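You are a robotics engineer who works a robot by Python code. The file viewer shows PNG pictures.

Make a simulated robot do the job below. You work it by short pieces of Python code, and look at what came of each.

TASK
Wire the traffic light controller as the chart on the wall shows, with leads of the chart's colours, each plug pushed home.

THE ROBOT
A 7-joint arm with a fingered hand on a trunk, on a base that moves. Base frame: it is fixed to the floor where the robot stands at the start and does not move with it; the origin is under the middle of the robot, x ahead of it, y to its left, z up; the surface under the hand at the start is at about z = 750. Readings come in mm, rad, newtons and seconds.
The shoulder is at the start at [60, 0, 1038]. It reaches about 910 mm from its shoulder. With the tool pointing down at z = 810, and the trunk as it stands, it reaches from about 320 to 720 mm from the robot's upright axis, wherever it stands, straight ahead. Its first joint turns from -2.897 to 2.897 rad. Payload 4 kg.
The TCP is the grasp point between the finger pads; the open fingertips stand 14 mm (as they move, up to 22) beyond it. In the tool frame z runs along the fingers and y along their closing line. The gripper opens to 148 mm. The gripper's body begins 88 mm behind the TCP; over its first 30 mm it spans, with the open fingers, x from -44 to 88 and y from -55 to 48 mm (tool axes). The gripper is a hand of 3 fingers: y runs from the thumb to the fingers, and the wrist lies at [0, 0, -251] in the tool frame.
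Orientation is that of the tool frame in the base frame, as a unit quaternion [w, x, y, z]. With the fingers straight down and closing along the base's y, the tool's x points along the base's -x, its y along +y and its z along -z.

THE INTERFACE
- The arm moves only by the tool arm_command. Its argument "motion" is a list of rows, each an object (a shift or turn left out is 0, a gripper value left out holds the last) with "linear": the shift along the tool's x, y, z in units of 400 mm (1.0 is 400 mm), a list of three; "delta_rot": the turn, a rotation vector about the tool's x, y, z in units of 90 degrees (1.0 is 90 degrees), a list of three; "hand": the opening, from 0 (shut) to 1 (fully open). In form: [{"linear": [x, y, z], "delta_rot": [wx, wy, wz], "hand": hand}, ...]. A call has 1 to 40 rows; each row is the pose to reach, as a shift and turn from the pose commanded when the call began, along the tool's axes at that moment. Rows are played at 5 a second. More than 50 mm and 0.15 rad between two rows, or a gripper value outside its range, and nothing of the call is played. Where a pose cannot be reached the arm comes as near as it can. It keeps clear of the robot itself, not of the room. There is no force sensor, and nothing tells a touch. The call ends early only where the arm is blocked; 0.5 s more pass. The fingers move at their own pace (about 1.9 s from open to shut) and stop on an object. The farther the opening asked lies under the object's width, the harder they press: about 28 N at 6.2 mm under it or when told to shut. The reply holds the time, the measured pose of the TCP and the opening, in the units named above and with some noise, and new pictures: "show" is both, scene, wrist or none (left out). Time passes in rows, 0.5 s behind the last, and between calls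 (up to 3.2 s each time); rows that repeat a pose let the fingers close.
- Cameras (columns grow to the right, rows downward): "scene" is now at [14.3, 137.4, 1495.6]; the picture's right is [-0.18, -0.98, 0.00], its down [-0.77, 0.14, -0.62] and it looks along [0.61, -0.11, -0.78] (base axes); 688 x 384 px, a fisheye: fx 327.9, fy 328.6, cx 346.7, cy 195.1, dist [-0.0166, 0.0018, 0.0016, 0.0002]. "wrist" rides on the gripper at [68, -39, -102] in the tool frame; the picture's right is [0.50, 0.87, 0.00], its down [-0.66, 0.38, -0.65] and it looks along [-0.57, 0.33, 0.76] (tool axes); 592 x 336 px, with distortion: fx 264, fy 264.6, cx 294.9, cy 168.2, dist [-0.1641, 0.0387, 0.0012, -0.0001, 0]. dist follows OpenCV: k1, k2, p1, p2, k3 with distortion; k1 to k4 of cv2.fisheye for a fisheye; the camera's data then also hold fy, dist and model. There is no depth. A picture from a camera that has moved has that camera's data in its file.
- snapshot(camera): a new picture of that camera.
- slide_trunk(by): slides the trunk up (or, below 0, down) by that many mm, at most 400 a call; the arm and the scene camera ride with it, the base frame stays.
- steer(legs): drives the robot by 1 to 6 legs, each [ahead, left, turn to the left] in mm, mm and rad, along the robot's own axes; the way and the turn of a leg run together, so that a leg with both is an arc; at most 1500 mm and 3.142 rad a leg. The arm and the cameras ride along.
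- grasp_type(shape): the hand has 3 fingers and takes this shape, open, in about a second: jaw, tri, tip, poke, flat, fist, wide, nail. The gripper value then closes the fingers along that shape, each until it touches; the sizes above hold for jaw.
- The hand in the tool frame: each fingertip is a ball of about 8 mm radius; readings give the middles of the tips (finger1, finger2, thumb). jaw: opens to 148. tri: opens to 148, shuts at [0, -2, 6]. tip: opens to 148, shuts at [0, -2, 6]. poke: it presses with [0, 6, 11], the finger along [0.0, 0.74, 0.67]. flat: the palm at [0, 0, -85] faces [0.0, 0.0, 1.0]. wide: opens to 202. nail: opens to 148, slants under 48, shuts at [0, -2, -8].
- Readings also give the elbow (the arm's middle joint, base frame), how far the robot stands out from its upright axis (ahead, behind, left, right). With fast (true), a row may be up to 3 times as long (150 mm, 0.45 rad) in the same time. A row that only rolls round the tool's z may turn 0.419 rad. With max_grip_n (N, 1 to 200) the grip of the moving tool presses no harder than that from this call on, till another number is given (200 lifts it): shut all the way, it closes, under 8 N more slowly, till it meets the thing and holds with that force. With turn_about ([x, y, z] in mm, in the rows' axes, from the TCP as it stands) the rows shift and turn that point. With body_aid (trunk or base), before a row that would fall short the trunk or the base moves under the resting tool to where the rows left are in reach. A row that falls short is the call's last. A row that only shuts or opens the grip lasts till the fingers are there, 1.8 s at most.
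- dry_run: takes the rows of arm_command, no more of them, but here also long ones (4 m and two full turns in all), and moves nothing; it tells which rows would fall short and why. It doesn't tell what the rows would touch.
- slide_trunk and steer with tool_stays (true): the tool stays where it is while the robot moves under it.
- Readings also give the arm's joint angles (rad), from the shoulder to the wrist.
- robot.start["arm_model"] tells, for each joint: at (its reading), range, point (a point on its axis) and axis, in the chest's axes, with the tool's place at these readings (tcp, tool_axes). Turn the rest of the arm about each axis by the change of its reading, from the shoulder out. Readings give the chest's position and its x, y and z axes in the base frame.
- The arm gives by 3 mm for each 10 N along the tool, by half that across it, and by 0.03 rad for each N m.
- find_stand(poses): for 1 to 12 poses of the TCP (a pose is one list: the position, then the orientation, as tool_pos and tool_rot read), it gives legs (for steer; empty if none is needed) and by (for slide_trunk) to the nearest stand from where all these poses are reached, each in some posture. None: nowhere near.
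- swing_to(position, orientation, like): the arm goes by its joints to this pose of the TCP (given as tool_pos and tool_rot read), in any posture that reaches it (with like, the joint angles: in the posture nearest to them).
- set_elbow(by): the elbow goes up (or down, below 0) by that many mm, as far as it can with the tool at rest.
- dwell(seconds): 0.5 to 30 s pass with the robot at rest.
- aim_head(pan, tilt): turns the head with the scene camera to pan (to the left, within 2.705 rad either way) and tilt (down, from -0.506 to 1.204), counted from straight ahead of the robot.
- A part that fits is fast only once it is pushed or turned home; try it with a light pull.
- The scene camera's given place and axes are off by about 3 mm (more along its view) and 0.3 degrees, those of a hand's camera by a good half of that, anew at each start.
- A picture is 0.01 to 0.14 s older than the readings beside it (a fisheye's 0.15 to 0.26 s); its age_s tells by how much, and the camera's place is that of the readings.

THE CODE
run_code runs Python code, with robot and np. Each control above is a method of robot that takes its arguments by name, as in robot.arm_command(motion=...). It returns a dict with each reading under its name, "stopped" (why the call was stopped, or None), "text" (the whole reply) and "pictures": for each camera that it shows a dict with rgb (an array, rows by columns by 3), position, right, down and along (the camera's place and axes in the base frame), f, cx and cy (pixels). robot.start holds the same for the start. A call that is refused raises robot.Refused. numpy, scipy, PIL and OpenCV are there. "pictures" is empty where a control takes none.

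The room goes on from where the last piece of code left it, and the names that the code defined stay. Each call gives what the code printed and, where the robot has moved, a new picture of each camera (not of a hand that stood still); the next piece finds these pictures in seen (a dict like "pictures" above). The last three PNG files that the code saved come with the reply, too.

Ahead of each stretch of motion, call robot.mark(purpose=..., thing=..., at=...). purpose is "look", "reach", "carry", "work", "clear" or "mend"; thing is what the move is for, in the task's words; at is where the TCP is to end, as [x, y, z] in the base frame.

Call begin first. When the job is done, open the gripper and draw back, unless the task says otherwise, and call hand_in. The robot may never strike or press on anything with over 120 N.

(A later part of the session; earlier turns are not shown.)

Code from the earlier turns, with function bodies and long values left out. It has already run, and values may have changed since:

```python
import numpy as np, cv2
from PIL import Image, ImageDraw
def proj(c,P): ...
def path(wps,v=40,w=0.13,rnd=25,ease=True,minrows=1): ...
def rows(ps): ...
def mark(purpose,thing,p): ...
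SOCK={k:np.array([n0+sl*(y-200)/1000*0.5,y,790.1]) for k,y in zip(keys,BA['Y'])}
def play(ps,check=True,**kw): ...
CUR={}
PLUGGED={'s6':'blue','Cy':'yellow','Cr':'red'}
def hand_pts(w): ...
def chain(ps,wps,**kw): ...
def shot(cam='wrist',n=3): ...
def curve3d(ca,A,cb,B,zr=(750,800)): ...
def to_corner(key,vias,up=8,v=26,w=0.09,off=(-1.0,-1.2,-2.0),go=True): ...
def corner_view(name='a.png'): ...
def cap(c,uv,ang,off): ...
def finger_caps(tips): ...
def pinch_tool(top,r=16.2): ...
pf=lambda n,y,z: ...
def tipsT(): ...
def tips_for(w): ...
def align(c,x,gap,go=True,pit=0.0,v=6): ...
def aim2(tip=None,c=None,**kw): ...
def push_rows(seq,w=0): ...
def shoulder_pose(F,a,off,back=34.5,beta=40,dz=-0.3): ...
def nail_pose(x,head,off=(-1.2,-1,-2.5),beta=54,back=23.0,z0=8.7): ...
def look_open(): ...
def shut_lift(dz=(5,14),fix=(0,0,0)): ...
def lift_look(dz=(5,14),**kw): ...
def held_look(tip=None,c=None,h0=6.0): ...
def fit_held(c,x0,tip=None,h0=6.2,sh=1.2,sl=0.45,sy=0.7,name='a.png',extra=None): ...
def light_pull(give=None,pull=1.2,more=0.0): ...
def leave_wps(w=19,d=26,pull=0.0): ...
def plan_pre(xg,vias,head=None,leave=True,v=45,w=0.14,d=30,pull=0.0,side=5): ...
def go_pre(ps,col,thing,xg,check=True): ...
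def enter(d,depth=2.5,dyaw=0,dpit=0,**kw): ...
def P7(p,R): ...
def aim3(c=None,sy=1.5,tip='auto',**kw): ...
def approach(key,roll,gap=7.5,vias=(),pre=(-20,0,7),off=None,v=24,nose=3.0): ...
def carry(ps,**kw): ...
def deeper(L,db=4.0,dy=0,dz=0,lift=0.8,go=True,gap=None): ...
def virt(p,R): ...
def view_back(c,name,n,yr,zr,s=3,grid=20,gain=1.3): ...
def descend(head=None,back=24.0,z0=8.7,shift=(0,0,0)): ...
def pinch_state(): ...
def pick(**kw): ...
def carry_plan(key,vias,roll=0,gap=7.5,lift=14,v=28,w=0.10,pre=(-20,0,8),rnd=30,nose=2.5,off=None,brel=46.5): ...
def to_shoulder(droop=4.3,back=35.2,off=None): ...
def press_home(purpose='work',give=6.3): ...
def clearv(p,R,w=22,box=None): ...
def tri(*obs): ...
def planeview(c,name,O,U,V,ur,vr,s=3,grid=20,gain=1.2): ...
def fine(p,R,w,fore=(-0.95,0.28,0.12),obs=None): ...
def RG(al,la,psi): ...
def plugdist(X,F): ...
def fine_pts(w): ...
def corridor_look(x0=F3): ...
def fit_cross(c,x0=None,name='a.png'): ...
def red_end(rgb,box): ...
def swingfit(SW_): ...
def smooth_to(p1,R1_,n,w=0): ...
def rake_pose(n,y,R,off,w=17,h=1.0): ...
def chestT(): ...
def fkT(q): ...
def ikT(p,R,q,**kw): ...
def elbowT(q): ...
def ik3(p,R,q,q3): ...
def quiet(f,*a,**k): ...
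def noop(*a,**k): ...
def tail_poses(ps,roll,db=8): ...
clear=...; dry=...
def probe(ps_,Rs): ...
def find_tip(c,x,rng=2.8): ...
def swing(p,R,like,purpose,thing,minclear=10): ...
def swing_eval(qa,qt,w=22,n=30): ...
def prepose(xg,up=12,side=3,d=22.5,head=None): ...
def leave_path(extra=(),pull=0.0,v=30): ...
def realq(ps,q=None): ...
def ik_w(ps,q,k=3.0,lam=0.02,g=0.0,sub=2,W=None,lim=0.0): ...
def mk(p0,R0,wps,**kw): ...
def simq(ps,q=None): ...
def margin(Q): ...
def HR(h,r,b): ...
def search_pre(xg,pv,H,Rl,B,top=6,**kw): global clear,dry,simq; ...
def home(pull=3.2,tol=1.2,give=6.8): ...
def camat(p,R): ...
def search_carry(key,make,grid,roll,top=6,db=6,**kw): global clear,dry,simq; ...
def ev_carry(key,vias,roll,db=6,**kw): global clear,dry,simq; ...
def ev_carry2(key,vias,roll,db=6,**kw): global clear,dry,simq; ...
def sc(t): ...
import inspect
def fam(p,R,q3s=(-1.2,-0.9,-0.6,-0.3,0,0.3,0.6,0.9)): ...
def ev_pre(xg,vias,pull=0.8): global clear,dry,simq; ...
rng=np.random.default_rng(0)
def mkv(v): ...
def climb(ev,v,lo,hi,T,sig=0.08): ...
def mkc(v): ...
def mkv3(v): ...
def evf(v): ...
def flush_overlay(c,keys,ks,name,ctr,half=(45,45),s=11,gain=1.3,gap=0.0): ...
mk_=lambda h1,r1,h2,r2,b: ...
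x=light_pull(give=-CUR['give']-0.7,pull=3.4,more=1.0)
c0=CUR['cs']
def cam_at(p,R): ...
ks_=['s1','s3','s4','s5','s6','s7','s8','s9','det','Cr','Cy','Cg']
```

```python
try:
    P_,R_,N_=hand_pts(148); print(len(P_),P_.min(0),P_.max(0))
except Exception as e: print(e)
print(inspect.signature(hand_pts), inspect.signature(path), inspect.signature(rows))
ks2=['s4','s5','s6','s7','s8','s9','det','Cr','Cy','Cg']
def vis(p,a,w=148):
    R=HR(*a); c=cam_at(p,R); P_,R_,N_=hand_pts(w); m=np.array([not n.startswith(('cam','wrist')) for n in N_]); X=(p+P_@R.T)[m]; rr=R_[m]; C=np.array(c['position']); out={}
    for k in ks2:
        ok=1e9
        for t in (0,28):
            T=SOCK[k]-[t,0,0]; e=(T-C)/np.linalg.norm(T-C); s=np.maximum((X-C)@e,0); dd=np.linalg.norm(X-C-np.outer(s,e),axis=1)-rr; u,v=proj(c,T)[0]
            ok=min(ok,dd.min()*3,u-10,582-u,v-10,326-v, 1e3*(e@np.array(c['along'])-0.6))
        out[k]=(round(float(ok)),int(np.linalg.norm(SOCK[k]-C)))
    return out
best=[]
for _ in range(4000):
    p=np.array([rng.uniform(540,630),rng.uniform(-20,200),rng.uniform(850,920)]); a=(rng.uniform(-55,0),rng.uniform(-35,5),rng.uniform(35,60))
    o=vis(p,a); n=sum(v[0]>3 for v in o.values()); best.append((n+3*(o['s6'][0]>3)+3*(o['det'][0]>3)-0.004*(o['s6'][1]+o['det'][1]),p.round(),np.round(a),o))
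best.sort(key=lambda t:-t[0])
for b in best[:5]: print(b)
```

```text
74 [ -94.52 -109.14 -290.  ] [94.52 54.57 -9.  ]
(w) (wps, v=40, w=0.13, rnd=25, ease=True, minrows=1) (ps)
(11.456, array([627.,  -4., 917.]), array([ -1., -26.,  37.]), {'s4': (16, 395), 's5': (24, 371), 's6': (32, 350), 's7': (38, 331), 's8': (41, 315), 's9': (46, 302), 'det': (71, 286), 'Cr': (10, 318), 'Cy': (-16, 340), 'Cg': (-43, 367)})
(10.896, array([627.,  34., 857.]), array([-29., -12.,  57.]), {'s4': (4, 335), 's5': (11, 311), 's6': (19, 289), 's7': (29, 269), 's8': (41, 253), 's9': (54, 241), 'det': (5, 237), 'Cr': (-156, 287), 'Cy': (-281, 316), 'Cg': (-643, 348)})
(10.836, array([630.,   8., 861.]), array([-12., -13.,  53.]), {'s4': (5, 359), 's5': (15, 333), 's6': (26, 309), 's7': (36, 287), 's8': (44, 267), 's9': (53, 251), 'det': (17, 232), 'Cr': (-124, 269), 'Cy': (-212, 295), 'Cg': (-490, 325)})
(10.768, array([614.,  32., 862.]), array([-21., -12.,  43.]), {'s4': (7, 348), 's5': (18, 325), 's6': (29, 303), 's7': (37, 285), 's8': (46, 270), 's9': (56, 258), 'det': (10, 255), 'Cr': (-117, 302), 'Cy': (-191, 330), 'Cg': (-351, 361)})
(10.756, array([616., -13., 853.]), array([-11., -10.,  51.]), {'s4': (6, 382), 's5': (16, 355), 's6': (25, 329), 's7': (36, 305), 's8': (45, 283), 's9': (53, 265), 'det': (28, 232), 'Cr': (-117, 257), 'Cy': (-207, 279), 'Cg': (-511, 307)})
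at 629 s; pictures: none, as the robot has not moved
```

```python
pE=np.array([600.,5.,900.]); aE=(-6,-25,42); print(vis(pE,aE))
r1,wp=leave_wps(pull=0.8); r1=r1+[(0.5*(r1[-1][0]+wp[0]),wp[1],20)]
psE=r1+chain(r1,[(wp[0],wp[1],22),(np.array([630.,330,862]),HR(0,-26,42),30),(np.array([605.,180,895]),HR(-3,-26,42),100),(pE,HR(*aE),148)],v=42,w=0.14,rnd=30)
print(len(psE),[round(w) for _,_,w in psE]); clear(psE[5:],show=6,table=True); dry(psE); Q=simq(psE); print(margin(Q),Q[-1].round(2))
```

```text
{'s4': (15, 386), 's5': (27, 364), 's6': (36, 343), 's7': (46, 325), 's8': (50, 310), 's9': (56, 298), 'det': (50, 289), 'Cr': (-32, 325), 'Cy': (-61, 349), 'Cg': (-91, 377)}
17 [0, 19, 19, 20, 22, 30, 30, 100, 100, 100, 100, 148, 148, 148, 148, 148, 148]
clear: [(27.2, 'CTL', 'th.1', 0), (43.2, 's2', 'f1.0', 0), (44.0, 'table', 'f2.1', 0), (52.5, 'PEA', 'th.1', 0), (57.6, 'hPEA', 'th.2', 0), (59.1, 's3', 'f1.0', 0)]
17 rows; every row is in reach
fingertips at the last pose, as now bent (base frame): [[551.0, -205.0, 904.0], [560.0, -188.0, 896.0], [567.0, -196.0, 914.0]]
0.0012172134388515055 [ 1.3   1.04  0.79  2.02 -2.86  0.63 -1.51  0.  ]
at 629 s; pictures: scene, wrist
```

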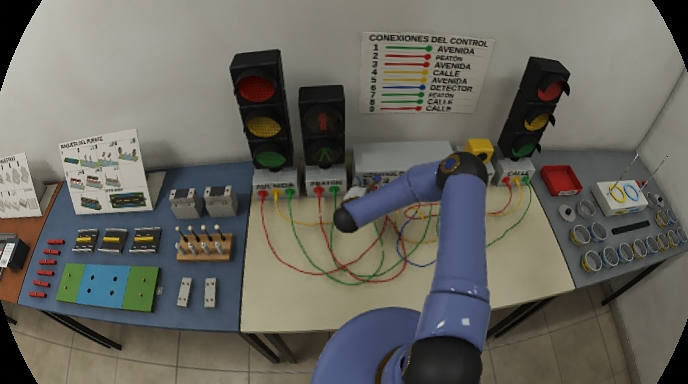

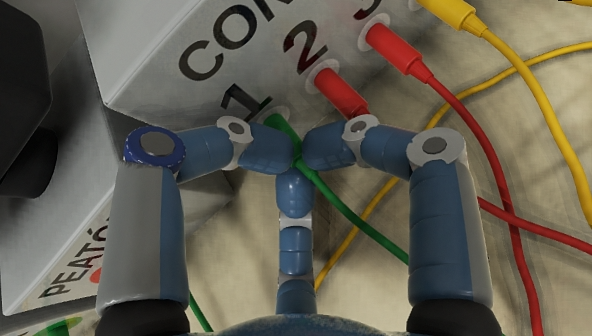

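```python
for pE,aE in ((np.array([605.,15.,895.]),(-20,-25,48)),(np.array([605.,20.,895.]),(-26,-28,46)),(np.array([610.,10.,890.]),(-16,-28,52))):
    psE=r1+chain(r1,[(wp[0],wp[1],22),(np.array([630.,330,862]),HR(-3,-26,45),30),(np.array([610.,180,892]),HR(aE[0]*0.6,-26,aE[2]),100),(pE,HR(*aE),148)],v=42,w=0.14,rnd=30)
    Q=simq(psE); print(aE,len(psE),round(margin(Q),2),Q[-1].round(2),vis(pE,aE)); clear(psE[6:],show=4,table=True)
```

```text
(-20, -25, 48) 16 0.23 [ 1.1   1.02  0.78  1.96 -2.38  0.84 -1.58  0.  ] {'s4': (-8, 365), 's5': (6, 344), 's6': (19, 324), 's7': (33, 308), 's8': (42, 294), 's9': (51, 285), 'det': (52, 284), 'Cr': (-44, 329), 'Cy': (-77, 355), 'Cg': (-109, 385)}
clear: [(58.2, 'CTL', 'th.1', 0), (63.6, 'table', 'f2.1', 1), (73.1, 's2', 'f2.0', 0), (86.0, 's3', 'f1.0', 0)]
(-26, -28, 46) 16 0.23 [ 1.03  1.04  0.77  1.95 -2.35  0.99 -1.53  0.  ] {'s4': (-18, 355), 's5': (-3, 334), 's6': (11, 316), 's7': (26, 301), 's8': (38, 289), 's9': (47, 282), 'det': (63, 288), 'Cr': (-29, 338), 'Cy': (-60, 366), 'Cg': (-88, 396)}
clear: [(57.5, 'CTL', 'th.1', 0), (62.9, 'table', 'f2.1', 1), (72.5, 's2', 'f2.0', 0), (85.4, 's3', 'f1.0', 0)]
(-16, -28, 52) 16 0.23 [ 1.07  1.02  0.76  1.9  -2.3   0.81 -1.72  0.  ] {'s4': (-17, 360), 's5': (-1, 338), 's6': (17, 317), 's7': (30, 300), 's8': (44, 286), 's9': (52, 276), 'det': (50, 274), 'Cr': (-46, 319), 'Cy': (-79, 346), 'Cg': (-111, 376)}
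clear: [(58.9, 'CTL', 'th.1', 0), (64.5, 'table', 'f2.1', 1), (73.7, 's2', 'f2.0', 0), (83.5, 'btn', 'th.1', 9)]
at 629 s; pictures: none, as the robot has not moved
```

```python
pE,aE=np.array([605.,15.,895.]),(-20,-25,48)
psE=r1+chain(r1,[(wp[0],wp[1],22),(np.array([630.,330,862]),HR(-3,-26,45),30),(np.array([610.,180,892]),HR(-12,-26,48),100),(pE,HR(*aE),148)],v=42,w=0.14,rnd=30)
mark('clear',CUR['thing'],pE); play(psE); PLUGGED['s1']='green'
cE=shot('wrist',6); im=np.clip(cE['rgb'],0,255).astype(np.uint8); Image.fromarray(im).resize((1480,840),Image.LANCZOS).save('w.png')
```

```text
t=632.9 rows=16 p=[604.89  16.05 896.4 ] err=[-0.11  1.05  1.4 ] rot=[ 0.02  0.03 -0.09] w=147.5 tips=[[70.2, 41.0, 6.4], [-72.2, 40.9, 5.8], [-0.3, -82.6, 6.5]] q=[1.091, 1.012, 0.775, 1.958, -2.375, 0.841, -1.578]
cam pose - cmd [-0.34  0.82  0.17] [ 0.02  0.08 -0.16]
at 633 s; pictures: scene, wrist, w.png
```

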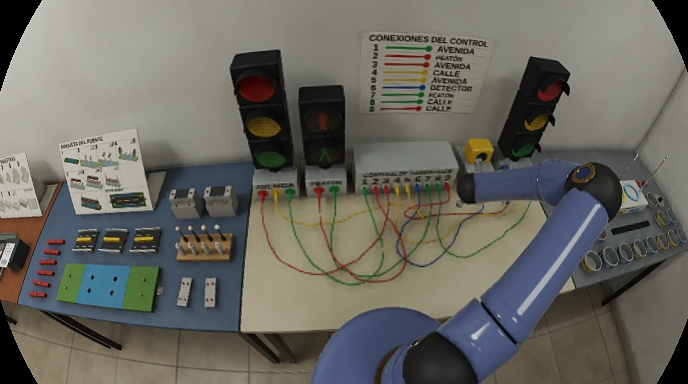

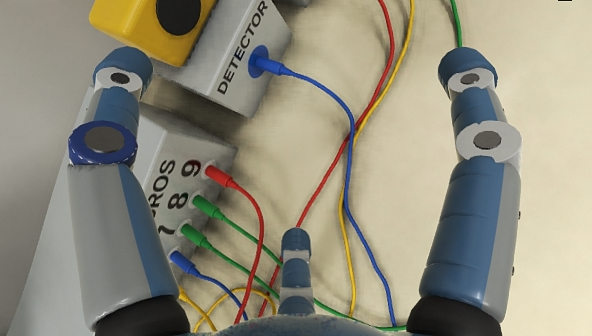

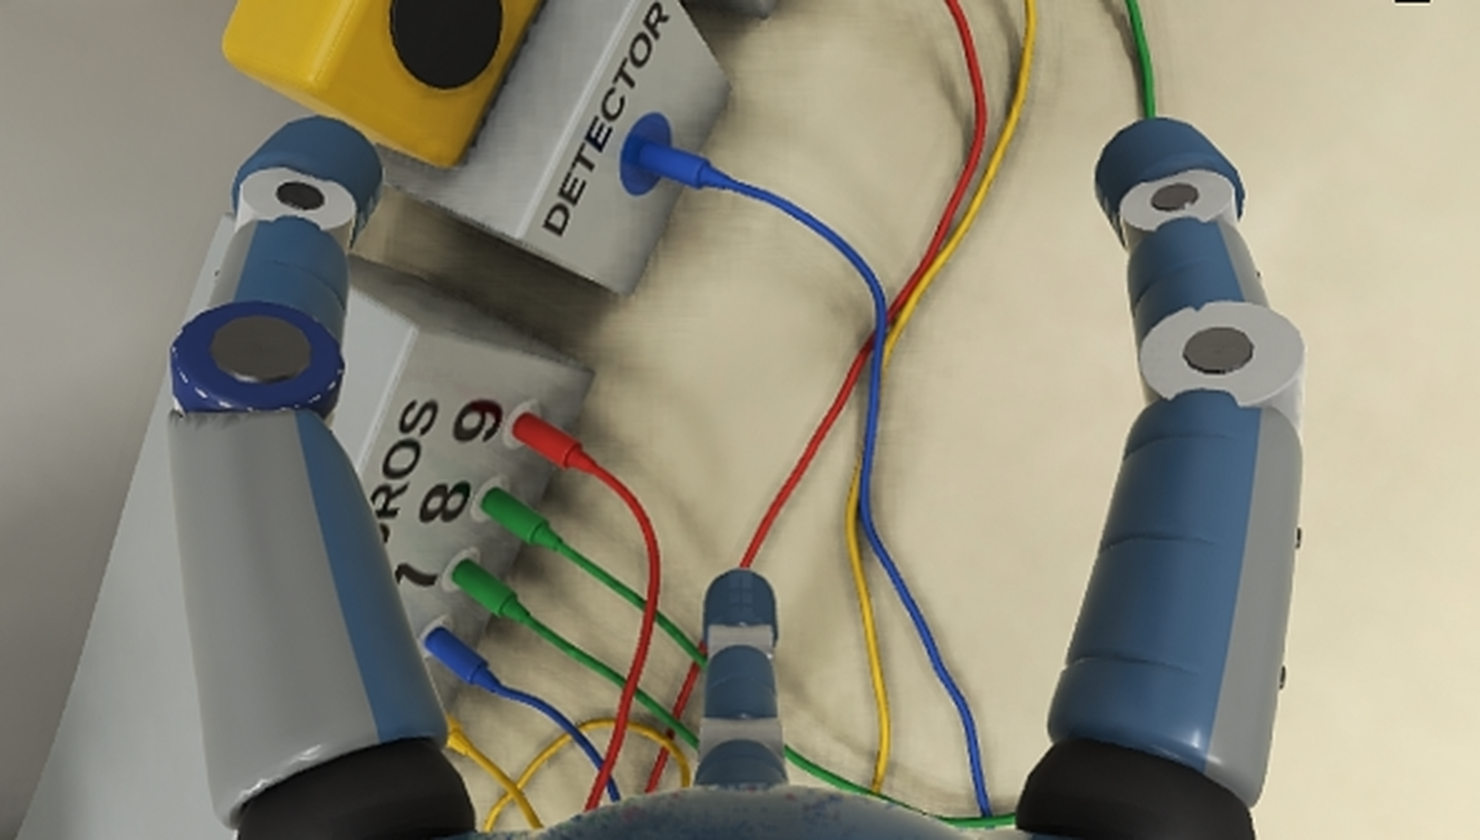

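```python
flush_overlay(cE,['s6','s7','s8','s9'],['s7','s8','s9'],'a.png',(205,220),half=(45,62),s=9,gain=1.2)
flush_overlay(cE,['det'],['det'],'b.png',(268,63),half=(35,30),s=14,gain=1.2)
cs=shot('scene',8); im=np.clip(cs['rgb'],0,255).astype(np.uint8); Image.fromarray(im[160:300,240:550]).resize((1550,700),Image.LANCZOS).save('t.png')
```

```text
sockets shift [-1.03  0.18 -1.25 -0.04] sd [0.23 0.15 0.31 0.03] [('s7', 38), ('s8', 34), ('s9', 36)] expected [-0.12 -0.12 -0.61]
sockets shift [-0.73 -0.55 -1.7  -0.06] sd [0.39 0.16 0.56 0.04] [('det', 43)] expected [-0.12 -0.12 -0.61]
at 633 s; pictures: a.png, b.png, t.png
```

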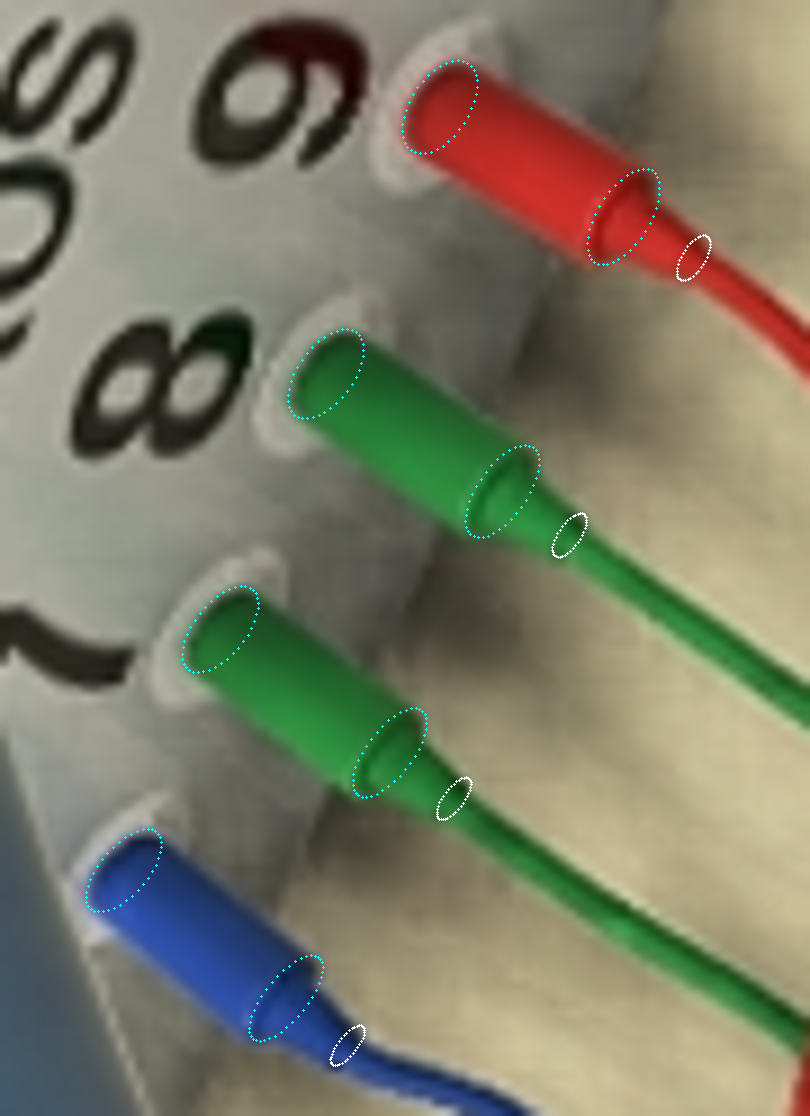

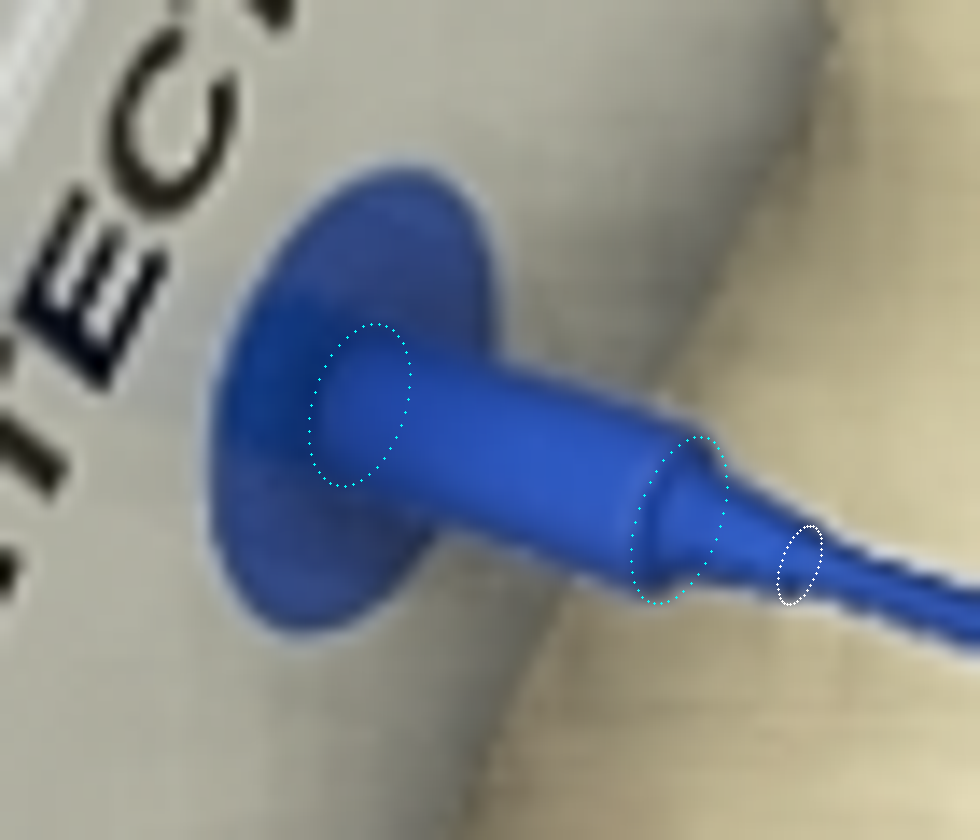

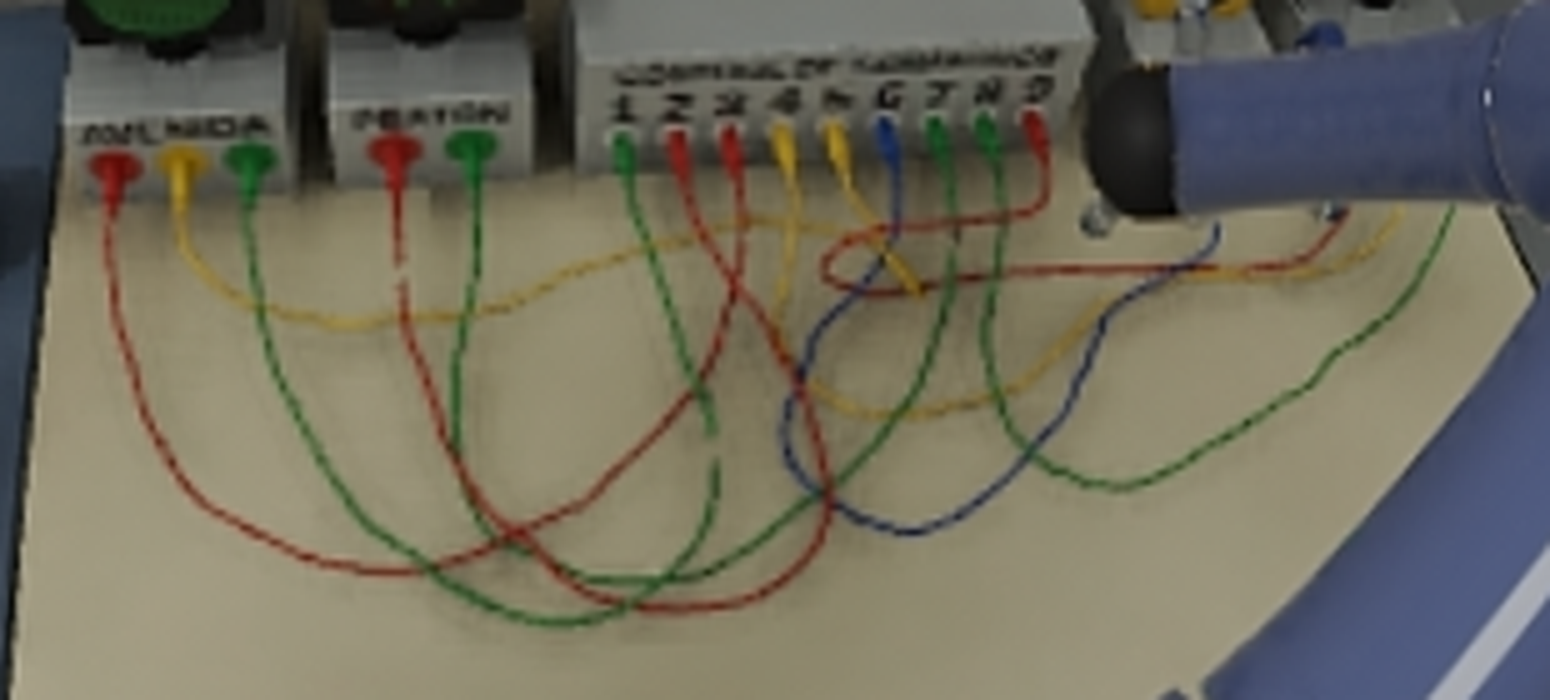

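Request:
hand_in()

```text
Handed in.
```

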